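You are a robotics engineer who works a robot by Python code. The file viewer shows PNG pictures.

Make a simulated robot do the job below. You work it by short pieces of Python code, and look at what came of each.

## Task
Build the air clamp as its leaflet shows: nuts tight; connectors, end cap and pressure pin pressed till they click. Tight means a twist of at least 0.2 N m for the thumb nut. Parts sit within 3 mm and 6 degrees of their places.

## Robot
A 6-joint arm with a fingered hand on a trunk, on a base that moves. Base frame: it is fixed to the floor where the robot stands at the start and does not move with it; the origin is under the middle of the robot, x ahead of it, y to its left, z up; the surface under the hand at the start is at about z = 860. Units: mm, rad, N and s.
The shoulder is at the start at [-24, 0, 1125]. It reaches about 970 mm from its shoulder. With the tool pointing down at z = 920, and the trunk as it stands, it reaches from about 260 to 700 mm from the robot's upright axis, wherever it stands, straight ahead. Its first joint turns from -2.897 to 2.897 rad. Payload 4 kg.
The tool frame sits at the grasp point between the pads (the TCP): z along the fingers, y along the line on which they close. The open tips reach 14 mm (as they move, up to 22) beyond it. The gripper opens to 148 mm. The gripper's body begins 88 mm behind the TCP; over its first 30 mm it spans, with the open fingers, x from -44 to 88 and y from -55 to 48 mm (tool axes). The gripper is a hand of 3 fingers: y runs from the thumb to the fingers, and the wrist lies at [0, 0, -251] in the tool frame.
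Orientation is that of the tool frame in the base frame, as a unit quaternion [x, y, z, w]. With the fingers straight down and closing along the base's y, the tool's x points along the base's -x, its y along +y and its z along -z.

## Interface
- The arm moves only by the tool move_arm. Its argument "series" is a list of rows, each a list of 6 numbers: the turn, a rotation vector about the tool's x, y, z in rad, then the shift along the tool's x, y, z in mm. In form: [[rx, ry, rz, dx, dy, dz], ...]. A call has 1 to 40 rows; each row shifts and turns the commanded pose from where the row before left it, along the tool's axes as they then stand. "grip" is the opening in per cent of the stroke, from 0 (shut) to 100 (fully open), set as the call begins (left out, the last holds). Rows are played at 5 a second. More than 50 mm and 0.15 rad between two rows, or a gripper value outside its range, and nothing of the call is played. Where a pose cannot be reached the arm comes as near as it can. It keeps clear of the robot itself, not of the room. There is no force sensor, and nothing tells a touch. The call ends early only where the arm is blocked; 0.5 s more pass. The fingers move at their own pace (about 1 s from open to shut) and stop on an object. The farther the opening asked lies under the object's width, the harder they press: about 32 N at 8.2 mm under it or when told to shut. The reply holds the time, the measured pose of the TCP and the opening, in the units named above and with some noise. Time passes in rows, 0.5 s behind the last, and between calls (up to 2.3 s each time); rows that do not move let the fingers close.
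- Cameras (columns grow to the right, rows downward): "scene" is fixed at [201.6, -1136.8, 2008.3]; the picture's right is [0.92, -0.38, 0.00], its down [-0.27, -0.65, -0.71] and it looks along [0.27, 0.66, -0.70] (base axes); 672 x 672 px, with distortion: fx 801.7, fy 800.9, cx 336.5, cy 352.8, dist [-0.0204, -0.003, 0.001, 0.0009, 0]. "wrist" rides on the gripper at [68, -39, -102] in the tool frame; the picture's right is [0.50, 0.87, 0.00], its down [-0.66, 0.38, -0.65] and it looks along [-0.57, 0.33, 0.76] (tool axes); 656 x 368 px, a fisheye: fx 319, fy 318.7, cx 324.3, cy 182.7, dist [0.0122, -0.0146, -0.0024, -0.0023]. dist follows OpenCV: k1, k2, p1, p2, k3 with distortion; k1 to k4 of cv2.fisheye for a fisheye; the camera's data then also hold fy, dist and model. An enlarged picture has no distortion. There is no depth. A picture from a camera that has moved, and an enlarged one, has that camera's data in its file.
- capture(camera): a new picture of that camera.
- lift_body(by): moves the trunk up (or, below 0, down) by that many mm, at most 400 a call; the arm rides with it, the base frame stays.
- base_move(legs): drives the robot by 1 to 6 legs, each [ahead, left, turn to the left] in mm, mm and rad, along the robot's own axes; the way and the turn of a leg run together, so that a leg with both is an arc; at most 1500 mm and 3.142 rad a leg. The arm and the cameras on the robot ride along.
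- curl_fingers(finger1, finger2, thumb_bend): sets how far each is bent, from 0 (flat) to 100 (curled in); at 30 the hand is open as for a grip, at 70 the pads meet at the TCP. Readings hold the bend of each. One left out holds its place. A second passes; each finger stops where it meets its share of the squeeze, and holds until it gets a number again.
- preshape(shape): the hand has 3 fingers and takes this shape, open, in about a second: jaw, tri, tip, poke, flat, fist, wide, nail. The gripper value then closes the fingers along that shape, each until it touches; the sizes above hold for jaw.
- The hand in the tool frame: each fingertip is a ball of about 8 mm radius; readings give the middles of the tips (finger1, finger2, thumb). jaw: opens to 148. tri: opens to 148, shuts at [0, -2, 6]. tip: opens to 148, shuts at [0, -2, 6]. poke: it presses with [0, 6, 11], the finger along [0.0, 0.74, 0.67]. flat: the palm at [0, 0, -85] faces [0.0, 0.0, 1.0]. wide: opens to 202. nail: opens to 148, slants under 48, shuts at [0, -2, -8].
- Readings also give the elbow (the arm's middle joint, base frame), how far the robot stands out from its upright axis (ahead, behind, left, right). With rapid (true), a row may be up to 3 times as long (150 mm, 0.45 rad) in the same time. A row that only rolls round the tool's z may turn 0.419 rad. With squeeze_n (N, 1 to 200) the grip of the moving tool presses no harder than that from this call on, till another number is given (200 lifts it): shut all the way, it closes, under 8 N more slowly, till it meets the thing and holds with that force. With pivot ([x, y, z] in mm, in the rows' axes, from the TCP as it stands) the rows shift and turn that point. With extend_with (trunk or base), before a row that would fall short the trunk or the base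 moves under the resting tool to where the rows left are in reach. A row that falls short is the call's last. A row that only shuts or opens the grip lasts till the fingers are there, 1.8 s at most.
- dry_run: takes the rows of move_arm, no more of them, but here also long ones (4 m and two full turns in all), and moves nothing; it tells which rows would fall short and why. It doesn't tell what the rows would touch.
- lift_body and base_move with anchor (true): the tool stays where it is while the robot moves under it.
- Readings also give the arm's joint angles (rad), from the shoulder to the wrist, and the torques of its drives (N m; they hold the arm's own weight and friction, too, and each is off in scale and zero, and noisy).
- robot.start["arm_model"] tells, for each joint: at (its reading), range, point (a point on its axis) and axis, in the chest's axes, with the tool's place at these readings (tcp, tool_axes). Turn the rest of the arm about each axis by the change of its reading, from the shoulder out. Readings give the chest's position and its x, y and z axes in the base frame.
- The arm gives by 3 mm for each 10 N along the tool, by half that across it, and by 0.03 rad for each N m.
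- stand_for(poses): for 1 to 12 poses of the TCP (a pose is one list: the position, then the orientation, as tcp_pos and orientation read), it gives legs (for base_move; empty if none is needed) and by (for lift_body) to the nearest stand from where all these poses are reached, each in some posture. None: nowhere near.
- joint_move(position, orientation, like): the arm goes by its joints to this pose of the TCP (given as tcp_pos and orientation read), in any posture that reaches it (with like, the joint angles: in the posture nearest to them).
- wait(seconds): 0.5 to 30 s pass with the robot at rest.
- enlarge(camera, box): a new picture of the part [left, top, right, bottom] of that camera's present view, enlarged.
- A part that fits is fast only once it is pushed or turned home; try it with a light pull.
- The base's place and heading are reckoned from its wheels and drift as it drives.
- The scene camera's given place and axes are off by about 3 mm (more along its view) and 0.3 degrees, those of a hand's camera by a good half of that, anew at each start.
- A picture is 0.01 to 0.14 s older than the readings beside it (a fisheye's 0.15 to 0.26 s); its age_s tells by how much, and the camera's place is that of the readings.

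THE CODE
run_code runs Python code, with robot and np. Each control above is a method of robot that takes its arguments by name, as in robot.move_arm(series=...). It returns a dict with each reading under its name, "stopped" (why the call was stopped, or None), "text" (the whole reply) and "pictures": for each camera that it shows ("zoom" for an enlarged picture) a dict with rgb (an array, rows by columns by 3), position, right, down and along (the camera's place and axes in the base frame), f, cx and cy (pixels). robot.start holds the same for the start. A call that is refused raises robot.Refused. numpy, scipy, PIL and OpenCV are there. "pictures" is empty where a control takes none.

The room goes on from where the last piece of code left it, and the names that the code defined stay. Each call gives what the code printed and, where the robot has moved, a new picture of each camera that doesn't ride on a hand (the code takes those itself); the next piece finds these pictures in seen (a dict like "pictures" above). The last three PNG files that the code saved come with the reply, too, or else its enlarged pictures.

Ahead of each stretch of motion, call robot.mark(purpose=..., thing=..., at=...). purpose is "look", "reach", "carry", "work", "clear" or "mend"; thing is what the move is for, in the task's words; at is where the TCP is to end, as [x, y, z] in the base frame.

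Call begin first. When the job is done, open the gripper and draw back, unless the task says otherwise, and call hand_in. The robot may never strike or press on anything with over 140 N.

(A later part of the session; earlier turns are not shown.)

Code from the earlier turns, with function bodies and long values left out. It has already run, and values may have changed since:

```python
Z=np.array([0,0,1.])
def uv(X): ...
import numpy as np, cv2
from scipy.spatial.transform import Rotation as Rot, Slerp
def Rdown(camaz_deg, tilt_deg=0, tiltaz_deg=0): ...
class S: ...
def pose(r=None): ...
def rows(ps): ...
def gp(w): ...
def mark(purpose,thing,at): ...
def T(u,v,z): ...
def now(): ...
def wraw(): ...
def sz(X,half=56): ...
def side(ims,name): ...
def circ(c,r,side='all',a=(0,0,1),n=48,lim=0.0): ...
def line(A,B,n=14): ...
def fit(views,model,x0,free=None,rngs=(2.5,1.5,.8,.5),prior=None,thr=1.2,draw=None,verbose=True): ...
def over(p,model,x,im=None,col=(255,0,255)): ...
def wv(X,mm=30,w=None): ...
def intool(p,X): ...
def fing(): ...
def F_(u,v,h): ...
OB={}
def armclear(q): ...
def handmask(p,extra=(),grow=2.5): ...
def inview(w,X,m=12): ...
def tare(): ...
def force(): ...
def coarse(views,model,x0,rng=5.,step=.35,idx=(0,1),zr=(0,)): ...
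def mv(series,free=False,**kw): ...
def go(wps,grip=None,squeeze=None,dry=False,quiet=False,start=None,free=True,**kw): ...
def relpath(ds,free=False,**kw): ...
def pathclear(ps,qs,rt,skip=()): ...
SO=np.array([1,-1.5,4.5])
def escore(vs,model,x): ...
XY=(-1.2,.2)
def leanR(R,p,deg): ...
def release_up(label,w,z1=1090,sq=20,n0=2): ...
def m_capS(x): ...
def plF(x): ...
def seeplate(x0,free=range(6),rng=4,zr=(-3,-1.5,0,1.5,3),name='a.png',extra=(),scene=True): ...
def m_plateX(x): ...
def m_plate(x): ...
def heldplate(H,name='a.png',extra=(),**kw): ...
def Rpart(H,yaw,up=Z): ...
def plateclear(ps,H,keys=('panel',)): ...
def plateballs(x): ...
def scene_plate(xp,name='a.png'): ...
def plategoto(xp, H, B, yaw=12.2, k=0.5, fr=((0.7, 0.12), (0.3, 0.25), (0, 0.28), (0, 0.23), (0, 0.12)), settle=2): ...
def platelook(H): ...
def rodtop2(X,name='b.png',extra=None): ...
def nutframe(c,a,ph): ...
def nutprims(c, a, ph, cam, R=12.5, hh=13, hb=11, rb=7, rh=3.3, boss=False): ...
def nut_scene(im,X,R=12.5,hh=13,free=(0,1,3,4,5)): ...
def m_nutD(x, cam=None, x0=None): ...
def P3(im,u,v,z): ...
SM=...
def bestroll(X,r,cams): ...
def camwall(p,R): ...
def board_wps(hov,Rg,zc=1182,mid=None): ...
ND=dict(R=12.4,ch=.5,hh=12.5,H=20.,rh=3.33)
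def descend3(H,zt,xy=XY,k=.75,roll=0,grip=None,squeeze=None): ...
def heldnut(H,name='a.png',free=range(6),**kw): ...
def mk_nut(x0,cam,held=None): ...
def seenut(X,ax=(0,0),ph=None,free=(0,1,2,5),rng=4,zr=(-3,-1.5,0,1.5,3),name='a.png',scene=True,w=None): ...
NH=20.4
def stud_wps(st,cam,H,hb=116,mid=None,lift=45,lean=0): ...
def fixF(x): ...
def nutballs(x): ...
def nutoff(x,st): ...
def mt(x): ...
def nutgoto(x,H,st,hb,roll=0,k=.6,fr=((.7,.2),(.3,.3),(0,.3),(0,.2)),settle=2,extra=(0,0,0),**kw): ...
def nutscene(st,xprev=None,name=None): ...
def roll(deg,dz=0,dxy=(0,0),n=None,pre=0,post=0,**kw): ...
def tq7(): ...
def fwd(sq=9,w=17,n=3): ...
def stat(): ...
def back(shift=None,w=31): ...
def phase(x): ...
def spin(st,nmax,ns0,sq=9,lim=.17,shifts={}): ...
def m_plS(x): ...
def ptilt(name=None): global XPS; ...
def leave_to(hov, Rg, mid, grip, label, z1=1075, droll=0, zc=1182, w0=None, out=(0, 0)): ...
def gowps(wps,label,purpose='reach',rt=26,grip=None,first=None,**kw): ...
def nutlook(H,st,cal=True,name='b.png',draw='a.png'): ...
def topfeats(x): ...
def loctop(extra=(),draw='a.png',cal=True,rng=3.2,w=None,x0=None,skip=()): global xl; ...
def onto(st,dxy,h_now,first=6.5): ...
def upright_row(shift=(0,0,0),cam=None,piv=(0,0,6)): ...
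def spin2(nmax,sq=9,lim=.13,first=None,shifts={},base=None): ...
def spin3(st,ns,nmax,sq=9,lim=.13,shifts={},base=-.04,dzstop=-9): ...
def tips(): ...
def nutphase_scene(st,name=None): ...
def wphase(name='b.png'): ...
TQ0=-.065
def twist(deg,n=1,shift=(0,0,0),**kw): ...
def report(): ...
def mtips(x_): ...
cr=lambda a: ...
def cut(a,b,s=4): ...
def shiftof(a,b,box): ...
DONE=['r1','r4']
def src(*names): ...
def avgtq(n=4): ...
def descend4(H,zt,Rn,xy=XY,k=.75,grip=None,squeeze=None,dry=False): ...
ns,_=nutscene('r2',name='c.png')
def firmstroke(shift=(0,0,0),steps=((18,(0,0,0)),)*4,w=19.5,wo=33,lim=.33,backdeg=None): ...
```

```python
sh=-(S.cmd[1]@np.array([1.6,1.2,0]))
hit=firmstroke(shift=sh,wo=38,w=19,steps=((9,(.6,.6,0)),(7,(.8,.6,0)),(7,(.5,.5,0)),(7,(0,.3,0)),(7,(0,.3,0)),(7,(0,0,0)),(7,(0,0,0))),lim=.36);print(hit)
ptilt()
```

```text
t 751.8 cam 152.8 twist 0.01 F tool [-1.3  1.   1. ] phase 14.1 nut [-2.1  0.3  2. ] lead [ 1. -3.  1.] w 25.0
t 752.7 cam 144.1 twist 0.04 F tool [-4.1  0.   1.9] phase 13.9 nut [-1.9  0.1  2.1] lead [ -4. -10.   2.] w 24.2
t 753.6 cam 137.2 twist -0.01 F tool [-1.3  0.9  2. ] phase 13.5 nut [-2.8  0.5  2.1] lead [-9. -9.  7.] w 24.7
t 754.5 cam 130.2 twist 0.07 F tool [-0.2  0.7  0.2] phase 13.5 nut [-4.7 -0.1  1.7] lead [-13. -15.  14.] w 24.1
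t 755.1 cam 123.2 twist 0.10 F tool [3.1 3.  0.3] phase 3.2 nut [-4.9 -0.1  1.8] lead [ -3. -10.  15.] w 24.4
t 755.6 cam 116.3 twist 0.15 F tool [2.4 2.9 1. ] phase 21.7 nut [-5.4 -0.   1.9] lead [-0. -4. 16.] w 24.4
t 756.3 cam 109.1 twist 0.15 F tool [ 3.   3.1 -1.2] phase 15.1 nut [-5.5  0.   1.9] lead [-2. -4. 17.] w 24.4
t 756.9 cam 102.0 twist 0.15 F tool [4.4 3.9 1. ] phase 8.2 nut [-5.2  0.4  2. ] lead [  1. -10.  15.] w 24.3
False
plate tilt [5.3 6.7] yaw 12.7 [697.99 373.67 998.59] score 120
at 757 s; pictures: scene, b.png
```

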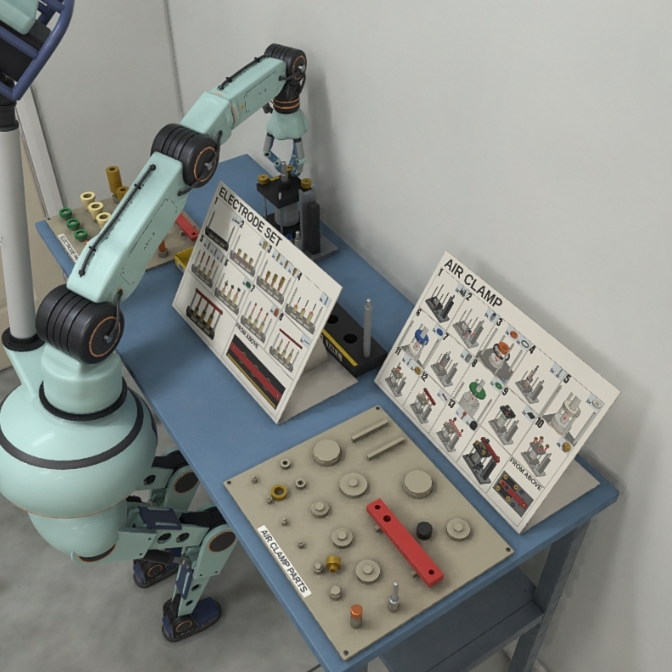

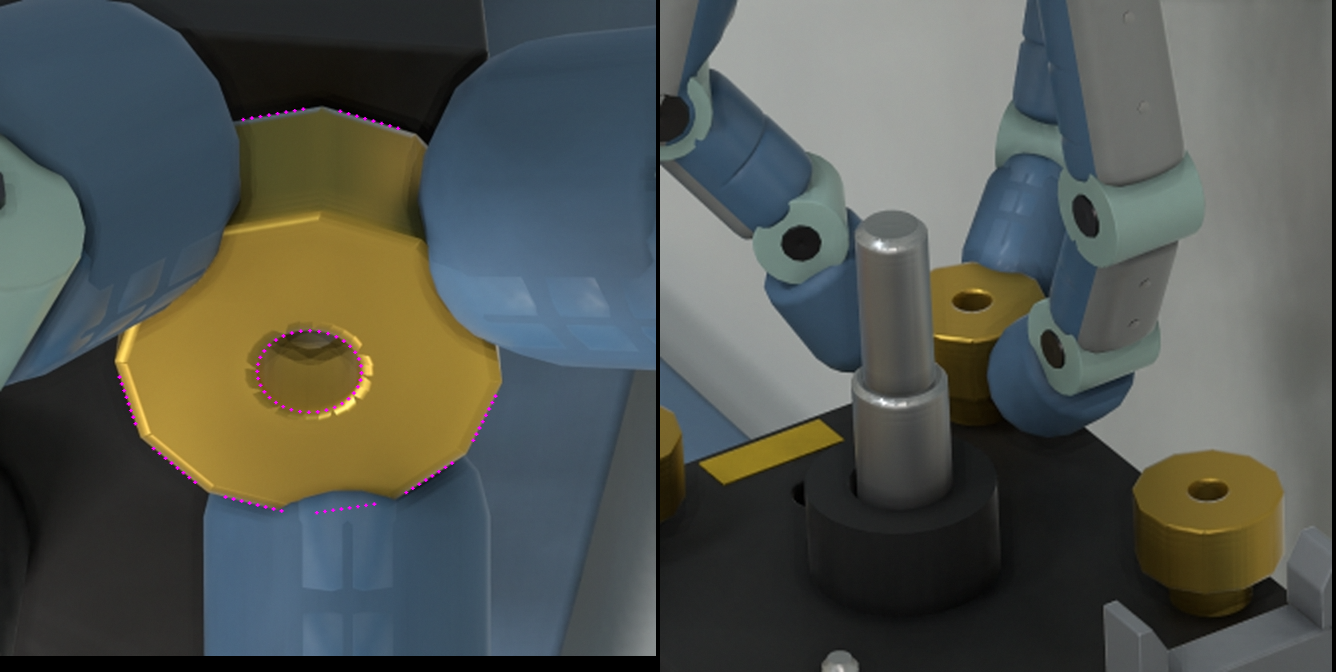

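```python
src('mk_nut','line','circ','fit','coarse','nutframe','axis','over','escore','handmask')
print({k:(np.round(v[0],1).tolist(),v[1],v[2]) for k,v in SM.items()})
print(OB if len(str(OB))<1500 else str(OB)[:1500])
side([sz(np.array([452,-530,875])-SO,22)],'a.png')
```

```text
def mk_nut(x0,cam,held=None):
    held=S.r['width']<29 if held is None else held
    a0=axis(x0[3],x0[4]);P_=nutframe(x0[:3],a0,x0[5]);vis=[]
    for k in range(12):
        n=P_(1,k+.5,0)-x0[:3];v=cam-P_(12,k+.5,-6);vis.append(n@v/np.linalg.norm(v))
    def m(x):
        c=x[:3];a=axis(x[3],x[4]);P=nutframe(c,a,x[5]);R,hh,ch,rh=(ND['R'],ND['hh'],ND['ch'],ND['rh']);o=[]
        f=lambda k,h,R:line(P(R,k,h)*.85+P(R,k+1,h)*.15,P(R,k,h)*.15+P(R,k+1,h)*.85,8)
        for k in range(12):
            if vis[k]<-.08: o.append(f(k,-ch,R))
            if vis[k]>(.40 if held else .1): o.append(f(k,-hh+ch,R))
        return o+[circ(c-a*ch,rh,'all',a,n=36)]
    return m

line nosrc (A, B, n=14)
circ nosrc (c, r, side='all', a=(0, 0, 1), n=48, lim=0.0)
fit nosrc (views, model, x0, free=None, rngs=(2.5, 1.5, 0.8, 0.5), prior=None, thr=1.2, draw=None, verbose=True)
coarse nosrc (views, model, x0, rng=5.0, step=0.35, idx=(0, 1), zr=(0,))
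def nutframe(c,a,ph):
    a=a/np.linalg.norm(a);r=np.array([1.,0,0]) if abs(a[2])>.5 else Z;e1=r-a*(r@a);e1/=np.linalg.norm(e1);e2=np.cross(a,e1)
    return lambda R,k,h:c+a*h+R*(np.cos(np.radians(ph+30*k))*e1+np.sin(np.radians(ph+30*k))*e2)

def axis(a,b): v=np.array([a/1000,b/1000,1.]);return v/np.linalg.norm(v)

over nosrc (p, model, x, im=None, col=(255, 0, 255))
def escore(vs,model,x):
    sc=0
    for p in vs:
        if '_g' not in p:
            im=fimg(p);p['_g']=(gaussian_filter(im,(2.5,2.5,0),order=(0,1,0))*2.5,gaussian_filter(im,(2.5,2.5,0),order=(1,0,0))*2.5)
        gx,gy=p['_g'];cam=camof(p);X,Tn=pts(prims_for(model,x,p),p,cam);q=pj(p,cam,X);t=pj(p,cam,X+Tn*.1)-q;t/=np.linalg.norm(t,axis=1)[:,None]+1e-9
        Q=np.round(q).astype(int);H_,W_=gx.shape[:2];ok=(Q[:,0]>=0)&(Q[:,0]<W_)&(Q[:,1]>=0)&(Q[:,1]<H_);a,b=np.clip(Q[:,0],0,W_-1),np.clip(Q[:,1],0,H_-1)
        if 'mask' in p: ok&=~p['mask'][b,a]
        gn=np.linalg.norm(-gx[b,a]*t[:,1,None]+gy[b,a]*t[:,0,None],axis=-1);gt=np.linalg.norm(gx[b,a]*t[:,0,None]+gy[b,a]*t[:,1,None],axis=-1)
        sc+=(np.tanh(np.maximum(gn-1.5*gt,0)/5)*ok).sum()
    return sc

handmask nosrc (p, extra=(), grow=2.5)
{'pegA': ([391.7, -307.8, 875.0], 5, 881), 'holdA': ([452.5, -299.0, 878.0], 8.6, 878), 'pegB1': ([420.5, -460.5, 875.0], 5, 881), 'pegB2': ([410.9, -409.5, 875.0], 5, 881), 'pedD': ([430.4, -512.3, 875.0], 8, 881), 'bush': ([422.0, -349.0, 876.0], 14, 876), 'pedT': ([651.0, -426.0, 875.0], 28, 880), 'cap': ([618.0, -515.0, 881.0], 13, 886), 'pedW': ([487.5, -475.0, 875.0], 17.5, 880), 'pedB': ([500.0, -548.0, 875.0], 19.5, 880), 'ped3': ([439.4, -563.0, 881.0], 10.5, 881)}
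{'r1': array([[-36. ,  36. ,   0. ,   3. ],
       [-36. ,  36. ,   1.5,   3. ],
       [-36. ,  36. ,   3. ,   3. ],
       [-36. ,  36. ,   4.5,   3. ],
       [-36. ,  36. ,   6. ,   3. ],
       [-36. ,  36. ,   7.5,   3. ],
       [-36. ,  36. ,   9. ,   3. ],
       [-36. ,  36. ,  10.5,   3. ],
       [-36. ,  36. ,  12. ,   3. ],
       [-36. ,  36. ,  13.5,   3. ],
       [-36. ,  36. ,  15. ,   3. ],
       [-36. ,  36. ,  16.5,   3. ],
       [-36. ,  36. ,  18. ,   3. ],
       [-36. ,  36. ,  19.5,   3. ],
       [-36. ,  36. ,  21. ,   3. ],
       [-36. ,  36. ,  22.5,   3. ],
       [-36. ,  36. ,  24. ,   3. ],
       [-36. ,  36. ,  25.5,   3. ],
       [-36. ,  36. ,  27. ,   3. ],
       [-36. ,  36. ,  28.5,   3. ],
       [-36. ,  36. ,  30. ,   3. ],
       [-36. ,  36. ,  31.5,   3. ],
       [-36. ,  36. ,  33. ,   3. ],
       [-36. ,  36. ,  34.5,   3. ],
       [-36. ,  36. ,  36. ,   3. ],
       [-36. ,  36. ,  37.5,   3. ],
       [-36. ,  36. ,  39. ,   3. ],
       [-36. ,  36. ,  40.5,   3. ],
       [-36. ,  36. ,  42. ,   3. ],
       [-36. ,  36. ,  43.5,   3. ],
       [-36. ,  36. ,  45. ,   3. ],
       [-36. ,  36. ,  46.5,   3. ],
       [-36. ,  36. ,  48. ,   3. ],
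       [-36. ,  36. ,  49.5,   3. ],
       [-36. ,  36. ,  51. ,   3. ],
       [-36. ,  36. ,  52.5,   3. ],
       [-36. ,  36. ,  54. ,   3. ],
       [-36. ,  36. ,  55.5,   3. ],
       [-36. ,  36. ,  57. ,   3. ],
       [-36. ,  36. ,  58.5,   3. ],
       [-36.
at 757 s; pictures: a.png
```

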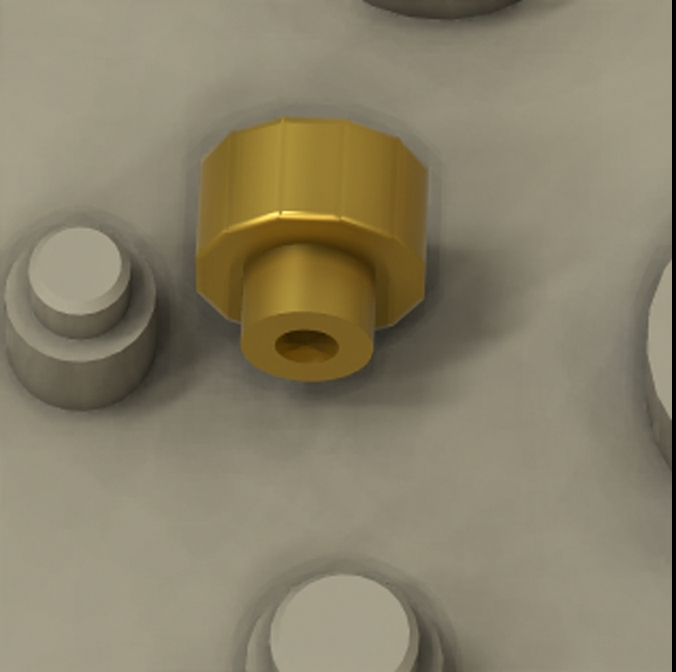

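```python
print(ND)
def ax2(az,el): az,el=np.radians([az,el]);return np.array([np.cos(az)*np.cos(el),np.sin(az)*np.cos(el),np.sin(el)])
def nfr(c,az,el,ph):
    a=ax2(az,el);e1=ax2(az,el+90);e2=np.cross(a,e1)
    return a,(lambda R,k,h:c+a*h+R*(np.cos(np.radians(ph+30*k))*e1+np.sin(np.radians(ph+30*k))*e2))
def mk_lying(x0,cam):
    a0,P_=nfr(x0[:3],x0[3],x0[4],x0[5]);vis=[]
    for k in range(12):
        n=P_(1,k+.5,0)-x0[:3];v=cam-P_(12,k+.5,-6);vis.append(n@v/np.linalg.norm(v))
    top=a0@(cam-x0[:3])>0
    def m(x):
        c=x[:3];a,P=nfr(c,x[3],x[4],x[5]);R,hh,ch,rh=(ND['R'],ND['hh'],ND['ch'],ND['rh']);o=[]
        f=lambda k,h,R:line(P(R,k,h)*.85+P(R,k+1,h)*.15,P(R,k,h)*.15+P(R,k+1,h)*.85,8)
        hn,hf=(-ch,-hh+ch) if top else (-hh+ch,-ch)
        for k in range(12):
            if vis[k]<-.08 and (top or P(1,k+.5,0)[2]>c[2]-.5): o.append(f(k,hn,R))
            if vis[k]>.1: o.append(f(k,hf,R))
            if (vis[k]>0)!=(vis[k-1]>0): o.append(line(P(R,k,-1.5),P(R,k,-hh+1.5),12))
        return o+([circ(c-a*ch,rh,'all',a,n=36)] if top else [circ(c-a*NH,7,'all',a,n=36),circ(c-a*NH,rh,'all',a,n=24)])
    return m
im=sz(np.array([452,-525,878])-SO,16)
x0=np.r_[np.array([455.4,-515.9,878.2])+6.45*ax2(65,0)-SO,65,0,15];m=mk_lying(x0,im['position'])
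x1=coarse([im],m,x0,rng=4,step=.3);xs=fit([im],m,x1,free=(0,1,3),rngs=(1.2,.8,.5))
side([over(im,m,xs)],'a.png');XD=xs[:3]+SO;azD=xs[3];print(XD,azD)
dD=-ax2(azD,0);Rg=Rdown(azD+60);hov=XD+dD*(6.45+12.5);hov[2]=922
p_,R_=S.cmd;pre=[(p_+Z*26,R_),(p_+Z*55,leanR(R_,p_,5)),(p_+Z*84,leanR(R_,p_,9))]
wps=pre+[(T(650,330-20,1150)*0+F_(-30,0,240),leanR(Rdown(106),p_,6)),(T(610,40,1186),Rdown(110)),(T(550,-330,1185),Rdown(120)),(T(400,-520,1065),Rg),(hov+Z*55,Rg),(hov,Rg)]
ps,qs=go(wps,dry=True,blend=20);pathclear(ps,qs,29);print(min(armclear(q) for q in qs),len(ps),uv(hov))
```

```text
{'R': 12.45, 'ch': 0.5, 'hh': 12.92, 'H': 20.0, 'rh': 3.337}
fit [457.21, -508.62, 873.7, 64.9, 0.0, 15.0] sd [0.04, 0.02, 0.15] n 122 / 124 inl 109 med 0.050
[ 458.21 -510.12  878.2 ] 64.90269742332615
ik err 0.0 margins [1.49, 1.28, 0.5, 2.66, 0.35, 1.67] end [1.36, 0.74, 0.0, 1.16, 0.2, 1.21, -1.34] rows 30
every row is in reach
min clear (13.3, 'boss', 'f2') at row 0 of 30 | leaflet 42.1 at 1
42.1 31 [ 343.39 -602.3 ]
at 757 s; pictures: scene, a.png
```

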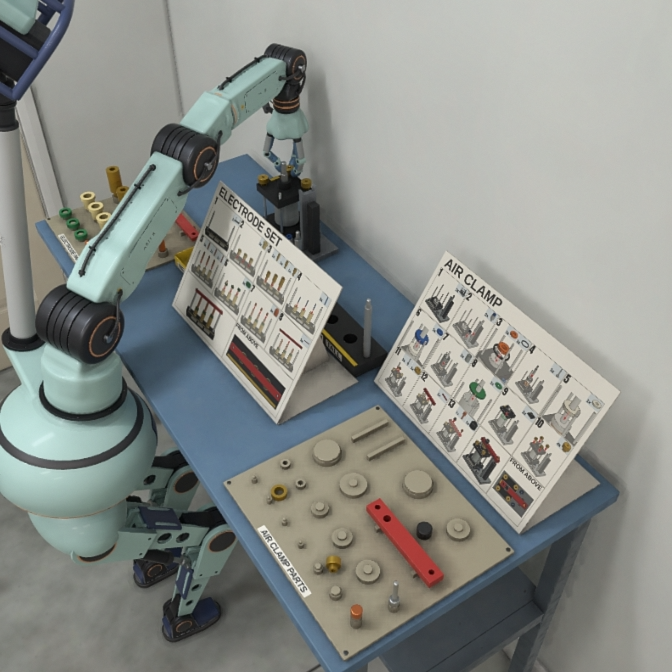

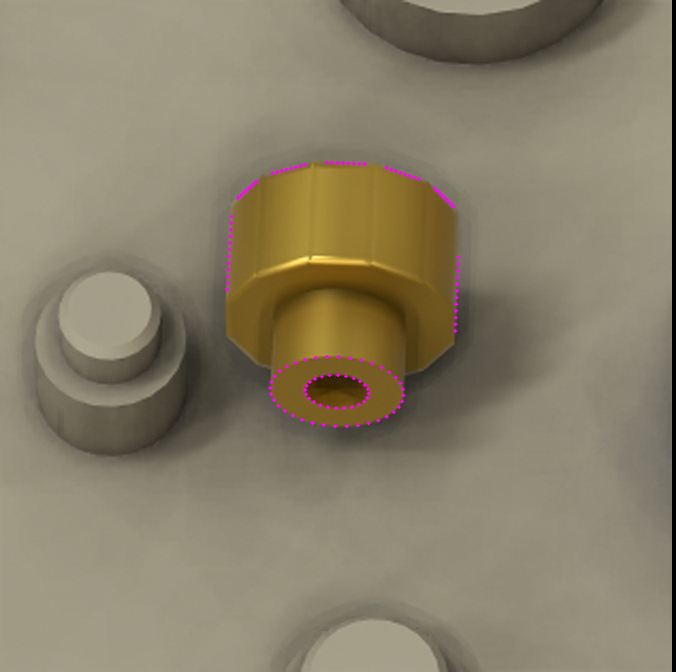

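```python
DONE.append('r2') if 'r2' not in DONE else None
mark('clear','thumb nut',pre[-1][0])
r=mv([[0]*6]*2,grip=gp(44),squeeze_n=20)
OB['n2']=OB['n1']+[72,0,0,0]
ps,qs=go(wps,dry=True,blend=20);assert min(armclear(q) for q in qs)>25
mark('reach','thumb nut',hov);go(wps,blend=20);now()
def seelying(x0,name='a.png',free=(0,1,2,3),scene=True,rng=5):
    pv=wv(x0[:3]-ax2(x0[3],x0[4])*8,mm=24);m=mk_lying(x0,pv['position']);x1=coarse([pv],m,x0,rng=rng,step=.4,zr=(-2,-1,0,1,2))
    x=fit([pv],m,x1,free=free,rngs=(1.2,.8,.5,.4))
    if name: side([over(pv,m,x)]+([sz(x[:3]-SO+dD*12,26)] if scene else []),name)
    return x,pv
xd,pv=seelying(np.r_[XD,azD,0,15]);print(intool(pv,xd[:3]),(pose()[0]-S.cmd[0]).round(1));fing()
```

```text
ik err 0.0 margins [1.49, 1.27, 0.49, 2.67, 0.35, 1.67] end [1.36, 0.74, 0.0, 1.16, 0.2, 1.21, -1.33] rows 30
every row is in reach
at [ 449.8 -525.8  923.9] err [-0.4  1.5  1.9] rot err [-3.0, 3.0, -4.0] cmd err [-0.   0.1  0.1] w 44.9 t 767.3
fit [455.66, -510.49, 879.43, 64.84, 0.0, 15.0] sd [0.01, 0.01, 0.04, 0.02] n 148 / 148 inl 148 med 0.015
[14.83  7.3  44.46] [-0.3  1.3  1.8]
tips [[26.2, 15.2, 5.8], [-25.2, 15.0, 5.9], [0.5, -30.9, 6.4]] centre [ 0.6 -0.7  6. ] r 30.2 w 44.9 [58.0, 58.0, 58.0]
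at 768 s; pictures: scene, a.png
```

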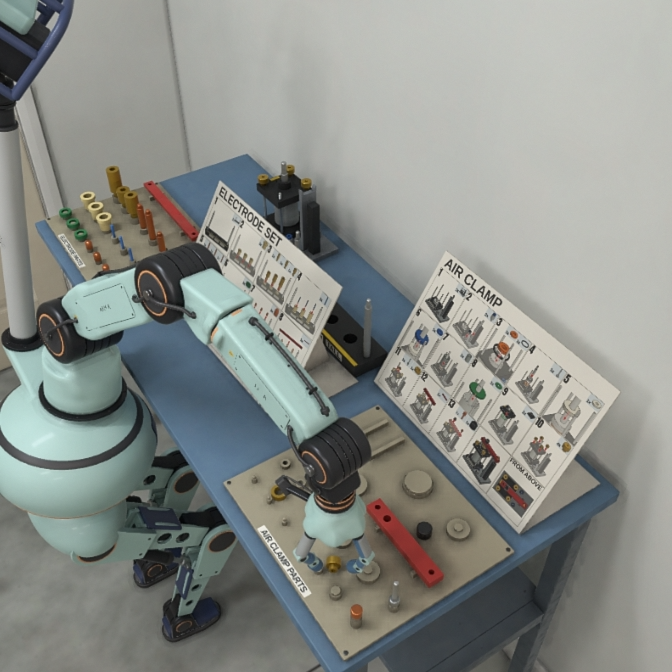

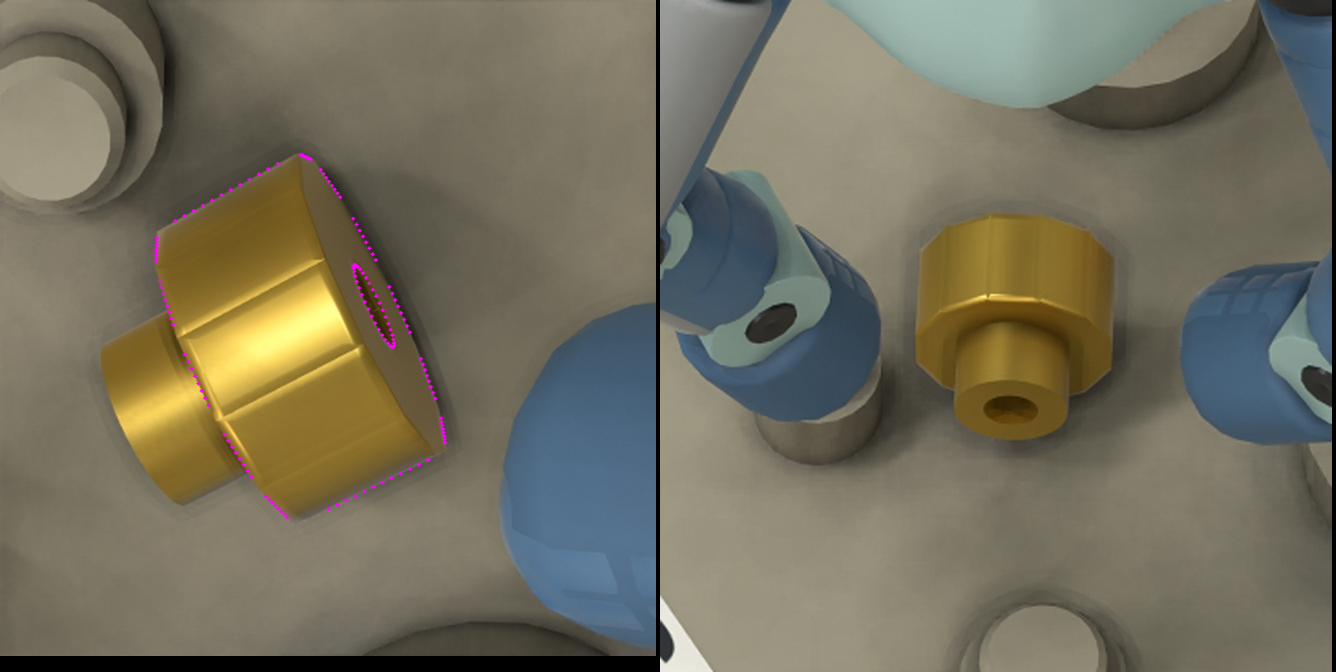

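```python
HD=(intool(pv,xd[:3]),None,None)
mark('reach','thumb nut',S.cmd[0]-Z*28)
tare()
r=descend3(HD,15.8,xy=(17.2,11.3));print(r['stopped']);force()
xd,pv=seelying(xd,rng=3);print(intool(pv,xd[:3]),(pose()[0]-S.cmd[0]).round(1));fing()
```

```text
None
force on hand [ 0.3 -0.4 -0.2] moment [0.08 0.03 0.04]
fit [455.93, -510.08, 877.8, 64.97, 0.0, 15.0] sd [0.01, 0.01, 0.02, 0.02] n 148 / 148 inl 145 med 0.010
[15.6  11.46 17.47] [-0.2  2.3  0.5]
tips [[26.2, 15.2, 5.8], [-25.2, 15.0, 5.9], [0.5, -30.9, 6.4]] centre [ 0.6 -0.7  6. ] r 30.2 w 44.9 [58.0, 58.0, 58.0]
at 769 s; pictures: scene, a.png
```

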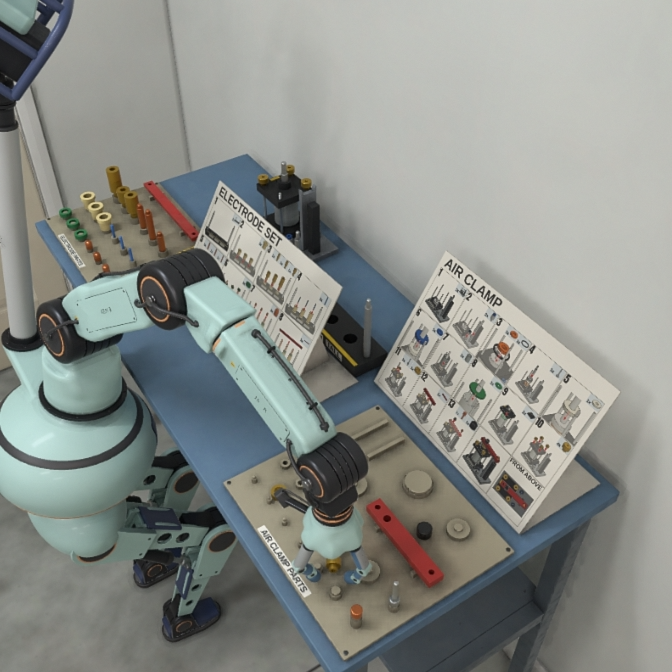

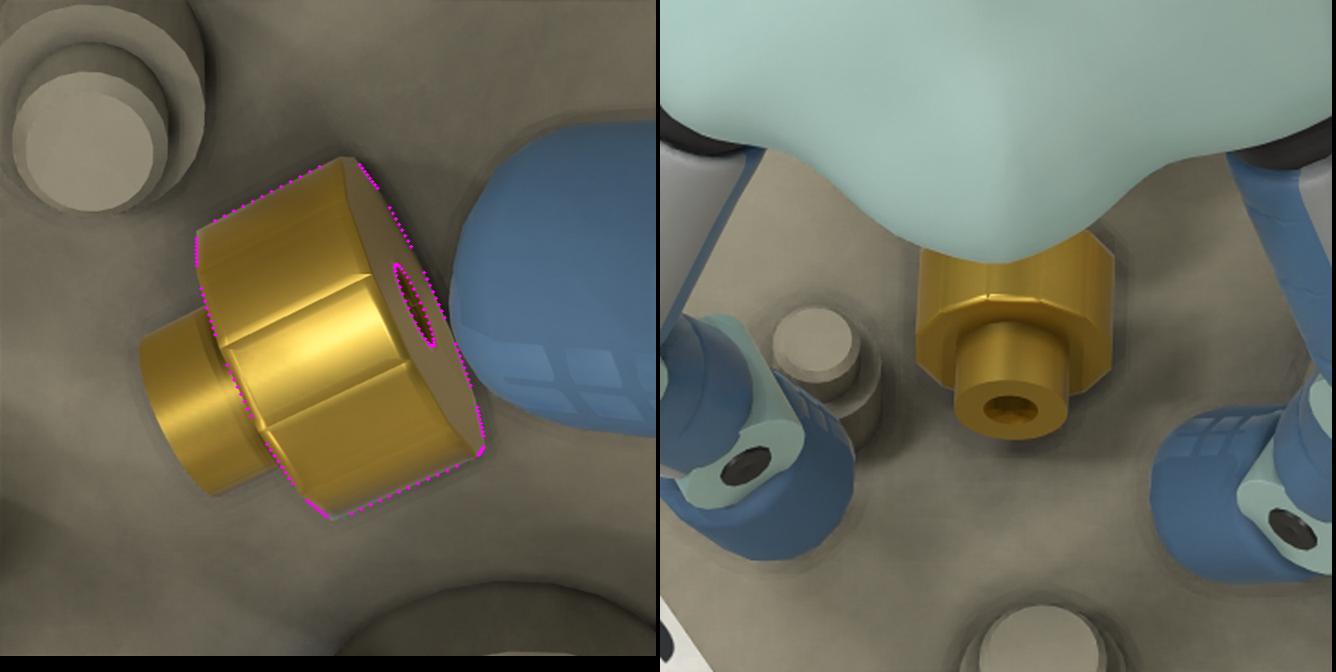

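```python
pv2=wv(pv['position']*0+pose()[0]+pose()[1]@np.array([24,15,10]),mm=24)
pT,RT=pose()
def sph(c,r,cam):
    v=cam-c;L=np.linalg.norm(v);v/=L;return circ(c+v*r*r/L,r*np.sqrt(1-(r/L)**2),'all',v,n=80)
print(pv2.keys())
Rt_=pv2['Rt'];p_t=xd[:3]-Rt_@intool(pv2,xd[:3])
def msph(x): return [sph(p_t+Rt_@x[:3],x[3],pv2['position'])]
side([over(pv2,msph,np.r_[28.7,17.95,8,10.5])],'a.png')
```

```text
dict_keys(['position', 'right', 'down', 'along', 'f', 'cx', 'cy', 'age_s', 'rgb', 'Rt', 'tcp', 'given'])
at 769 s; pictures: a.png
```

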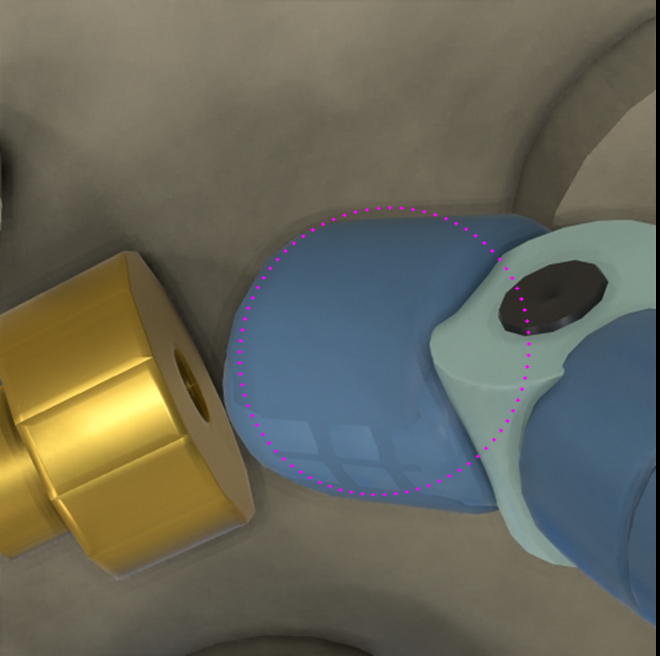

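```python
dD=-ax2(xd[3],0);latD=np.cross(Z,dD)
lat_tool=S.cmd[1]@np.array([-.5,.866,0])
mark('work','thumb nut',S.cmd[0]+dD*37+Z*12)
path=[(2.6,-1.2),(3.3+3,-1.4+2.5),(3.3+6.6,-1.4+4.85),(3.3+10.4,-1.4+6.55),(3.3+13.5,-1.4+7.6)]
ds=np.diff(np.vstack([[0,0],path]),axis=0)
relpath([dD*a+Z*b+(lat_tool*.4 if i==0 else 0) for i,(a,b) in enumerate(ds)]+[Z*0,Z*0]);force()
xd0=xd.copy()
def tipped(xd0,th,slide=0):
    d=-ax2(xd0[3],0);B=xd0[:3]+d*6.45-Z*12.03;t=np.radians(th);n=-d*np.cos(t)+Z*np.sin(t);tt=d*np.sin(t)+Z*np.cos(t)
    c=B+d*6.45+n*12.9+tt*12.03 if th<=33.8 else B+d*15.5+n*20.4+tt*7
    return np.r_[c+d*slide,xd0[3],th,15]
pv=wv(tipped(xd0,30)[:3]+dD*6,mm=24);side([over(pv,mk_lying(tipped(xd0,32),pv['position']),tipped(xd0,32)),sz(xd0[:3]-SO+dD*18,26)],'a.png');print((pose()[0]-S.cmd[0]).round(1))
```

```text
at [439.2, -542.7, 903.5] w 44.9 t 770.8
force on hand [-0.3 -0.  -0. ] moment [ 0.09 -0.09 -0.01]
[-0.2  1.6  2.5]
at 771 s; pictures: scene, a.png
```

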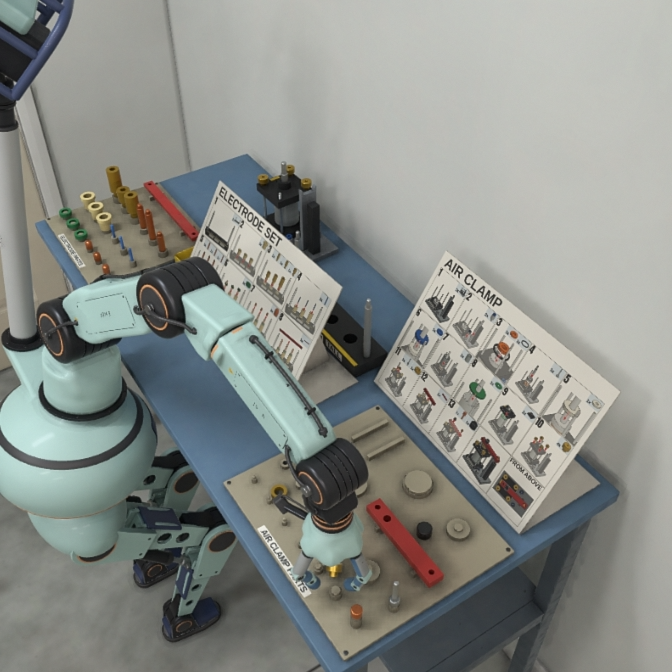

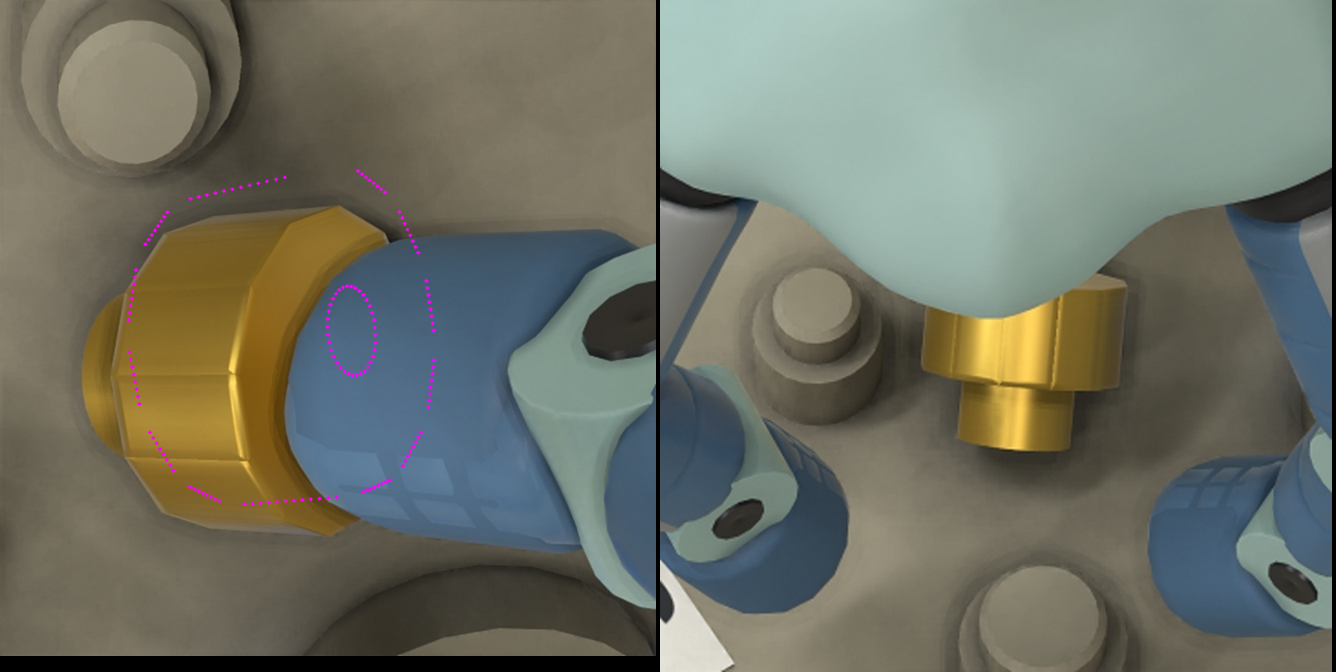

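```python
pvm=handmask(pv,grow=2)
best=None
for th in (30,34,38,42):
    x0=tipped(xd0,th);m=mk_lying(x0,pv['position']);x1=coarse([pvm],m,x0,rng=4,step=.4,zr=(-1,0,1))
    x_=fit([pvm],m,x1,free=(0,1,2,3,4,5),rngs=(1.2,.8,.5,.4));s=escore([pvm],m,x_)
    if best is None or s>best[0]: best=(s,x_)
xt=best[1];print(xt.round(2),intool(pv,xt[:3]))
a_,P_=nfr(xt[:3],*xt[3:6]);Cs=pv['Rt']@(np.array([28.2,18.2,8])-intool(pv,xt[:3]))
print('finger centre: above face',Cs@a_,'rho',Cs@ax2(xt[3],xt[4]+90),'lateral',Cs@np.cross(Z,-ax2(xt[3],0)))
side([over(pv,mk_lying(xt,pv['position']),xt)],'a.png')
```

```text
fit [452.93, -520.47, 883.84, 63.63, 35.64, 10.99] sd [0.18, 0.21, 0.49, 1.5, 1.11, 1.92] n 64 / 148 inl 54 med 0.087
fit [453.23, -520.83, 883.95, 61.07, 37.43, 21.86] sd [0.01, 0.02, 0.04, 0.14, 0.11, 0.16] n 65 / 148 inl 65 med 0.009
fit [453.23, -520.82, 883.96, 61.07, 37.44, 21.86] sd [0.02, 0.02, 0.04, 0.14, 0.11, 0.16] n 64 / 148 inl 64 med 0.009
fit [453.23, -520.82, 883.96, 61.07, 37.44, 21.86] sd [0.02, 0.02, 0.04, 0.14, 0.11, 0.16] n 64 / 148 inl 64 med 0.009
[ 453.23 -520.83  883.95   61.07   37.43   21.86] [20.59 15.9  19.52]
finger centre: above face 13.041181086647233 rho 4.510452745415149 lateral -2.31417769082568
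at 771 s; pictures: a.png
```

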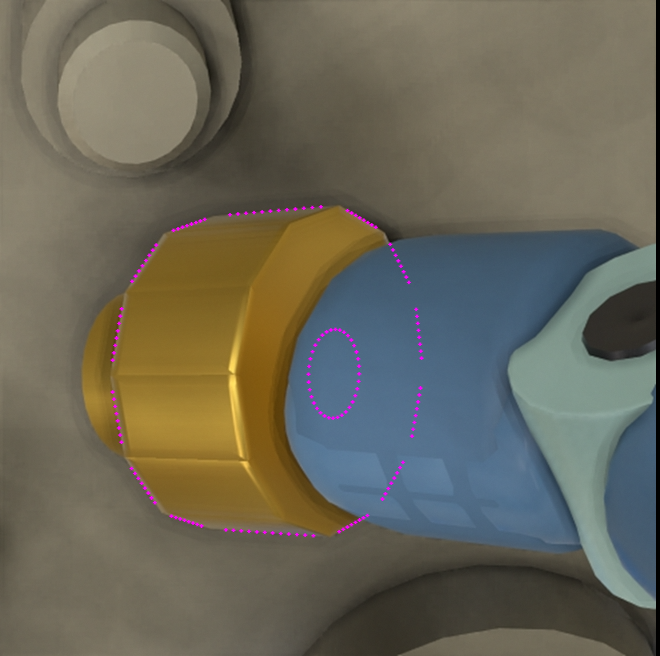

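```python
PP=np.array([450.6,-618,910.])
w_=wraw();print(inview(w_,PP))
pw=wv(PP-Z*15,mm=40,w=w_);ps_=sz(PP-SO-Z*15,24)
def mpp(x): return [circ(x[:3],x[3],'all',n=48)]
side([over(pw,mpp,np.r_[PP,9]),over(ps_,mpp,np.r_[PP-SO,9])],'a.png')
```

```text
True
at 771 s; pictures: a.png
```

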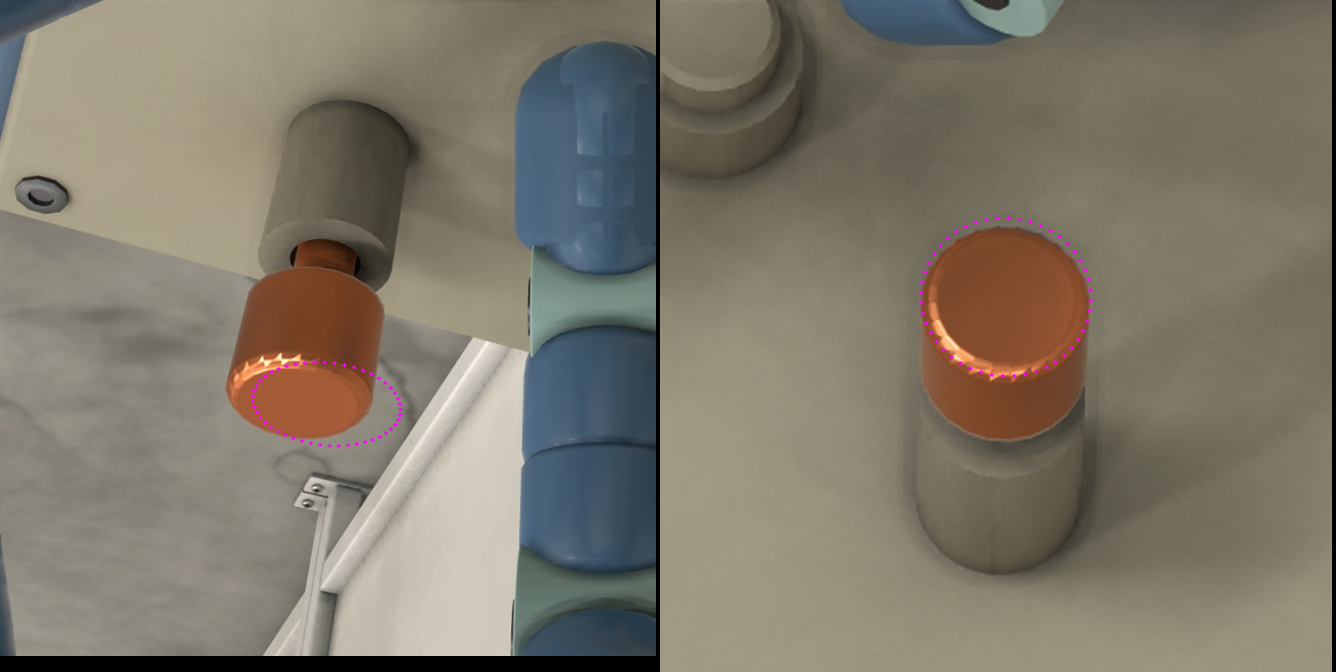

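```python
d2=-ax2(xt[3],0);l2=np.cross(Z,d2)
path=np.array([(0,0,0),(4.05,.8,2.3),(8.55,1.6,3.9),(13.25,2.3,4.5),(16.5,2.4,4.4),(18.4,2.4,4.2)])
relpath([d2*a+l2*b+Z*c for a,b,c in np.diff(path,axis=0)]+[Z*0,Z*0,Z*0]);force()
a_,P_=nfr(xt[:3],*xt[3:6]);rim=xt[:3]-a_*NH-ax2(xt[3],xt[4]+90)*7;XU=rim+d2*7;XU[2]=886.3;print(rim,XU)
pv=wv(XU-Z*8,mm=28);side([pv['rgb'],sz(XU-SO-Z*8,26)],'a.png')
```

```text
at [432.9, -560.2, 906.2] w 44.9 t 772.5
force on hand [ 0.1 -0.9 -2. ] moment [0.2  0.01 0.03]
[ 447.45 -531.28  865.99] [ 444.07 -537.41  886.3 ]
at 773 s; pictures: scene, a.png
```

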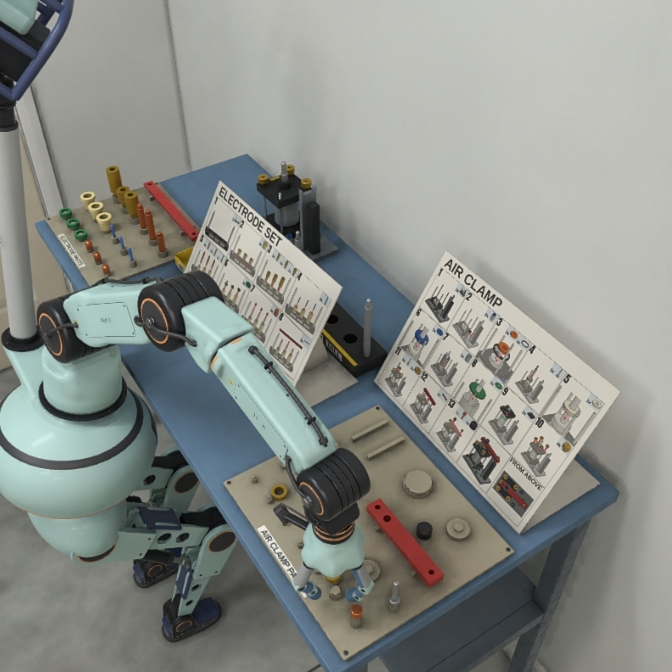

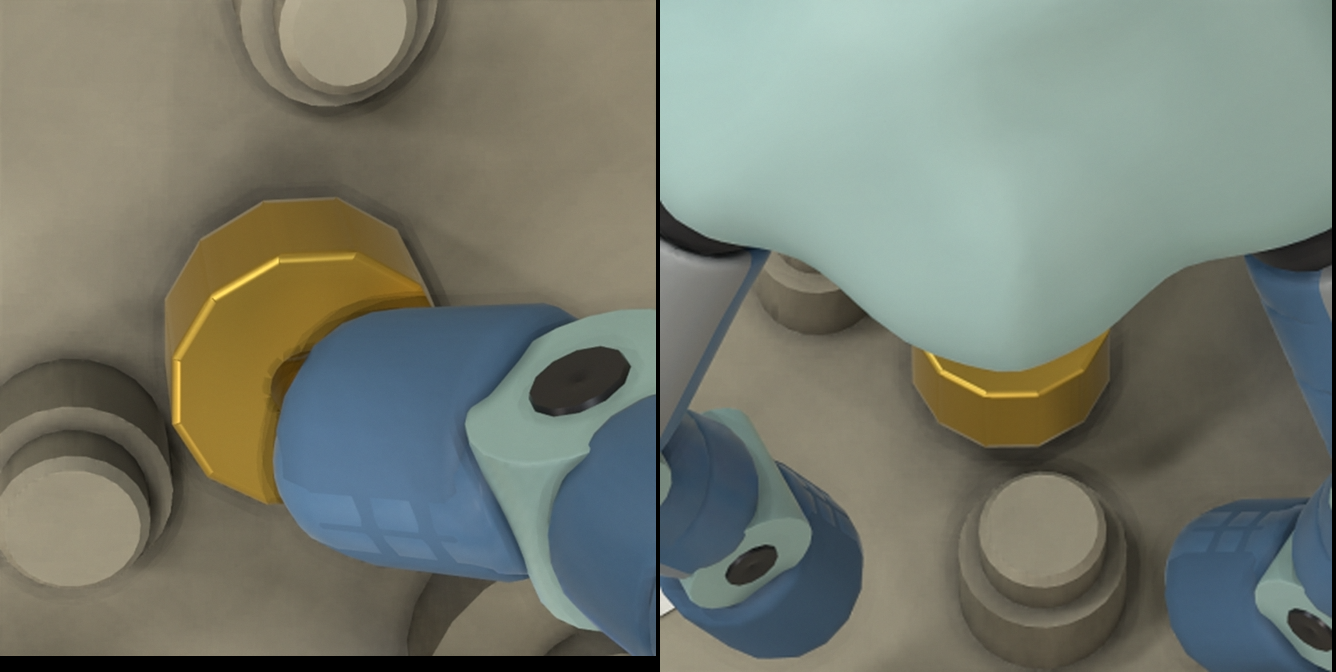

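```python
w_=wraw();pv=handmask(wv(XU-Z*5,mm=21,w=w_),grow=2);best=None
for p_ in range(0,30,5):
    x0=np.r_[XU,0,0,p_];m=mk_nut(x0,pv['position']);x1=coarse([pv],m,x0,rng=4,step=.4,zr=(-2,-1,0,1,2))
    x_=fit([pv],m,x1,free=(0,1,2,5),rngs=(1.2,.8,.5),verbose=False);s=escore([pv],m,x_)
    if best is None or s>best[0]: best=(s,x_)
x=best[1];m=mk_nut(x,pv['position']);x=fit([pv],m,x,free=(0,1,2,3,4,5),rngs=(.8,.6,.4));print(intool(pv,x[:3]))
ims=[over(pv,m,x)];PD={}
for k,(c,r_) in dict(pedD=((428,-512.5,x[2]-5),4.6),ped3=((437,-563.5,x[2]-5),7)).items():
    p2=wv(np.array(c),mm=18,w=w_);mm_=lambda y:[circ(y[:3],y[3],'all',n=40)]
    y=coarse([p2],mm_,np.r_[c,r_],rng=4,step=.3);y=fit([p2],mm_,y,free=(0,1,3),rngs=(1,.6,.4));PD[k]=y;ims.append(over(p2,mm_,y))
side(ims,'a.png')
for cam in range(110,150,5):
    print(cam,[ (k,round(min(np.hypot(*(x[:2]+29*ax2(cam+a,0)[:2]-y[:2])) for a in (60,-60,180)),1)) for k,y in list(PD.items())+[('pedB',np.array([497.5,-548.5]))]])
```

```text
fit [443.85, -536.13, 886.03, -0.52, 1.09, -7.04] sd [0.07, 0.07, 0.13, 5.32, 4.88, 0.15] n 42 / 116 inl 42 med 0.003
[23.05 13.01 20.14]
fit [427.45, -512.68, 881.03, 4.95] sd [0.04, 0.06, 0.03] n 34 / 40 inl 26 med 0.057
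fit [436.65, -562.13, 881.03, 7.45] sd [0.04, 0.04, 0.03] n 36 / 40 inl 32 med 0.055
110 [('pedD', np.float64(22.1)), ('ped3', np.float64(17.2)), ('pedB', np.float64(46.2))]
115 [('pedD', np.float64(24.4)), ('ped3', np.float64(19.5)), ('pedB', np.float64(43.7))]
120 [('pedD', np.float64(26.6)), ('ped3', np.float64(21.7)), ('pedB', np.float64(41.2))]
125 [('pedD', np.float64(28.8)), ('ped3', np.float64(23.9)), ('pedB', np.float64(38.7))]
130 [('pedD', np.float64(26.6)), ('ped3', np.float64(26.1)), ('pedB', np.float64(36.4))]
135 [('pedD', np.float64(24.3)), ('ped3', np.float64(27.8)), ('pedB', np.float64(34.1))]
140 [('pedD', np.float64(22.0)), ('ped3', np.float64(25.7)), ('pedB', np.float64(32.1))]
145 [('pedD', np.float64(19.7)), ('ped3', np.float64(23.5)), ('pedB', np.float64(30.2))]
at 773 s; pictures: a.png
```

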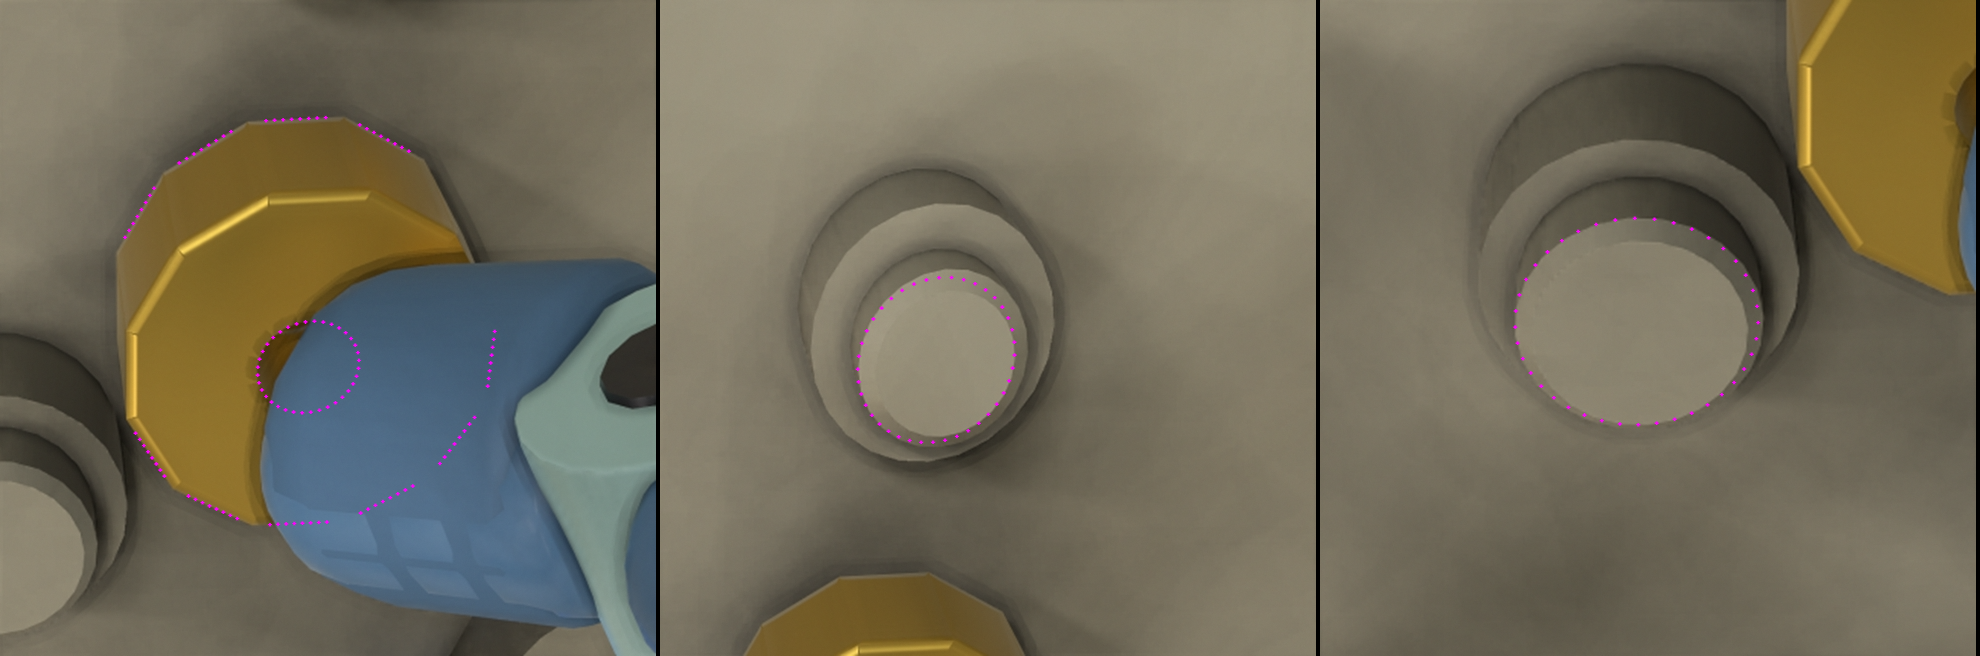

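```python
p_,R_=S.cmd;Rn=Rdown(128);Xn=p_+R_@intool(pv,x[:3])+.6*(pose()[0]-p_);pn=Xn-Rn@np.array([*XY,.9]);d=pn-p_;print(d)
sl=Slerp([0,1],Rot.from_matrix([R_,Rn]));ps=[(p_,R_)]
for a,dz in ((.22,2),(.58,2.2),(.88,.5),(1,-5),(1,d[2]*.6),(1,d[2]*.87),(1,d[2])):
    ps.append((p_+np.r_[d[:2]*a,dz],sl(a).as_matrix()))
mark('reach','thumb nut',pn)
r=mv(rows(ps)+[[0]*6]*2,grip=gp(38));print(r['stopped']);force()
H,pv,x=seenut(x[:3],ph=x[5]%30);print((pose()[0]-S.cmd[0]).round(1))
```

```text
[ 10.76  26.1  -18.64]
None
force on hand [-0.  -0.4 -0.1] moment [0.11 0.   0.04]
fit [443.63, -536.38, 885.68, 0.0, 0.0, 22.98] sd [0.01, 0.01, 0.02, 0.11] n 124 / 124 inl 124 med 0.008
in tool [-2.74 -0.46  0.84] [-0.004, -0.002, -1.0] t 774.4
[ 0.4  1.9 -0.1]
at 774 s; pictures: scene, a.png
```

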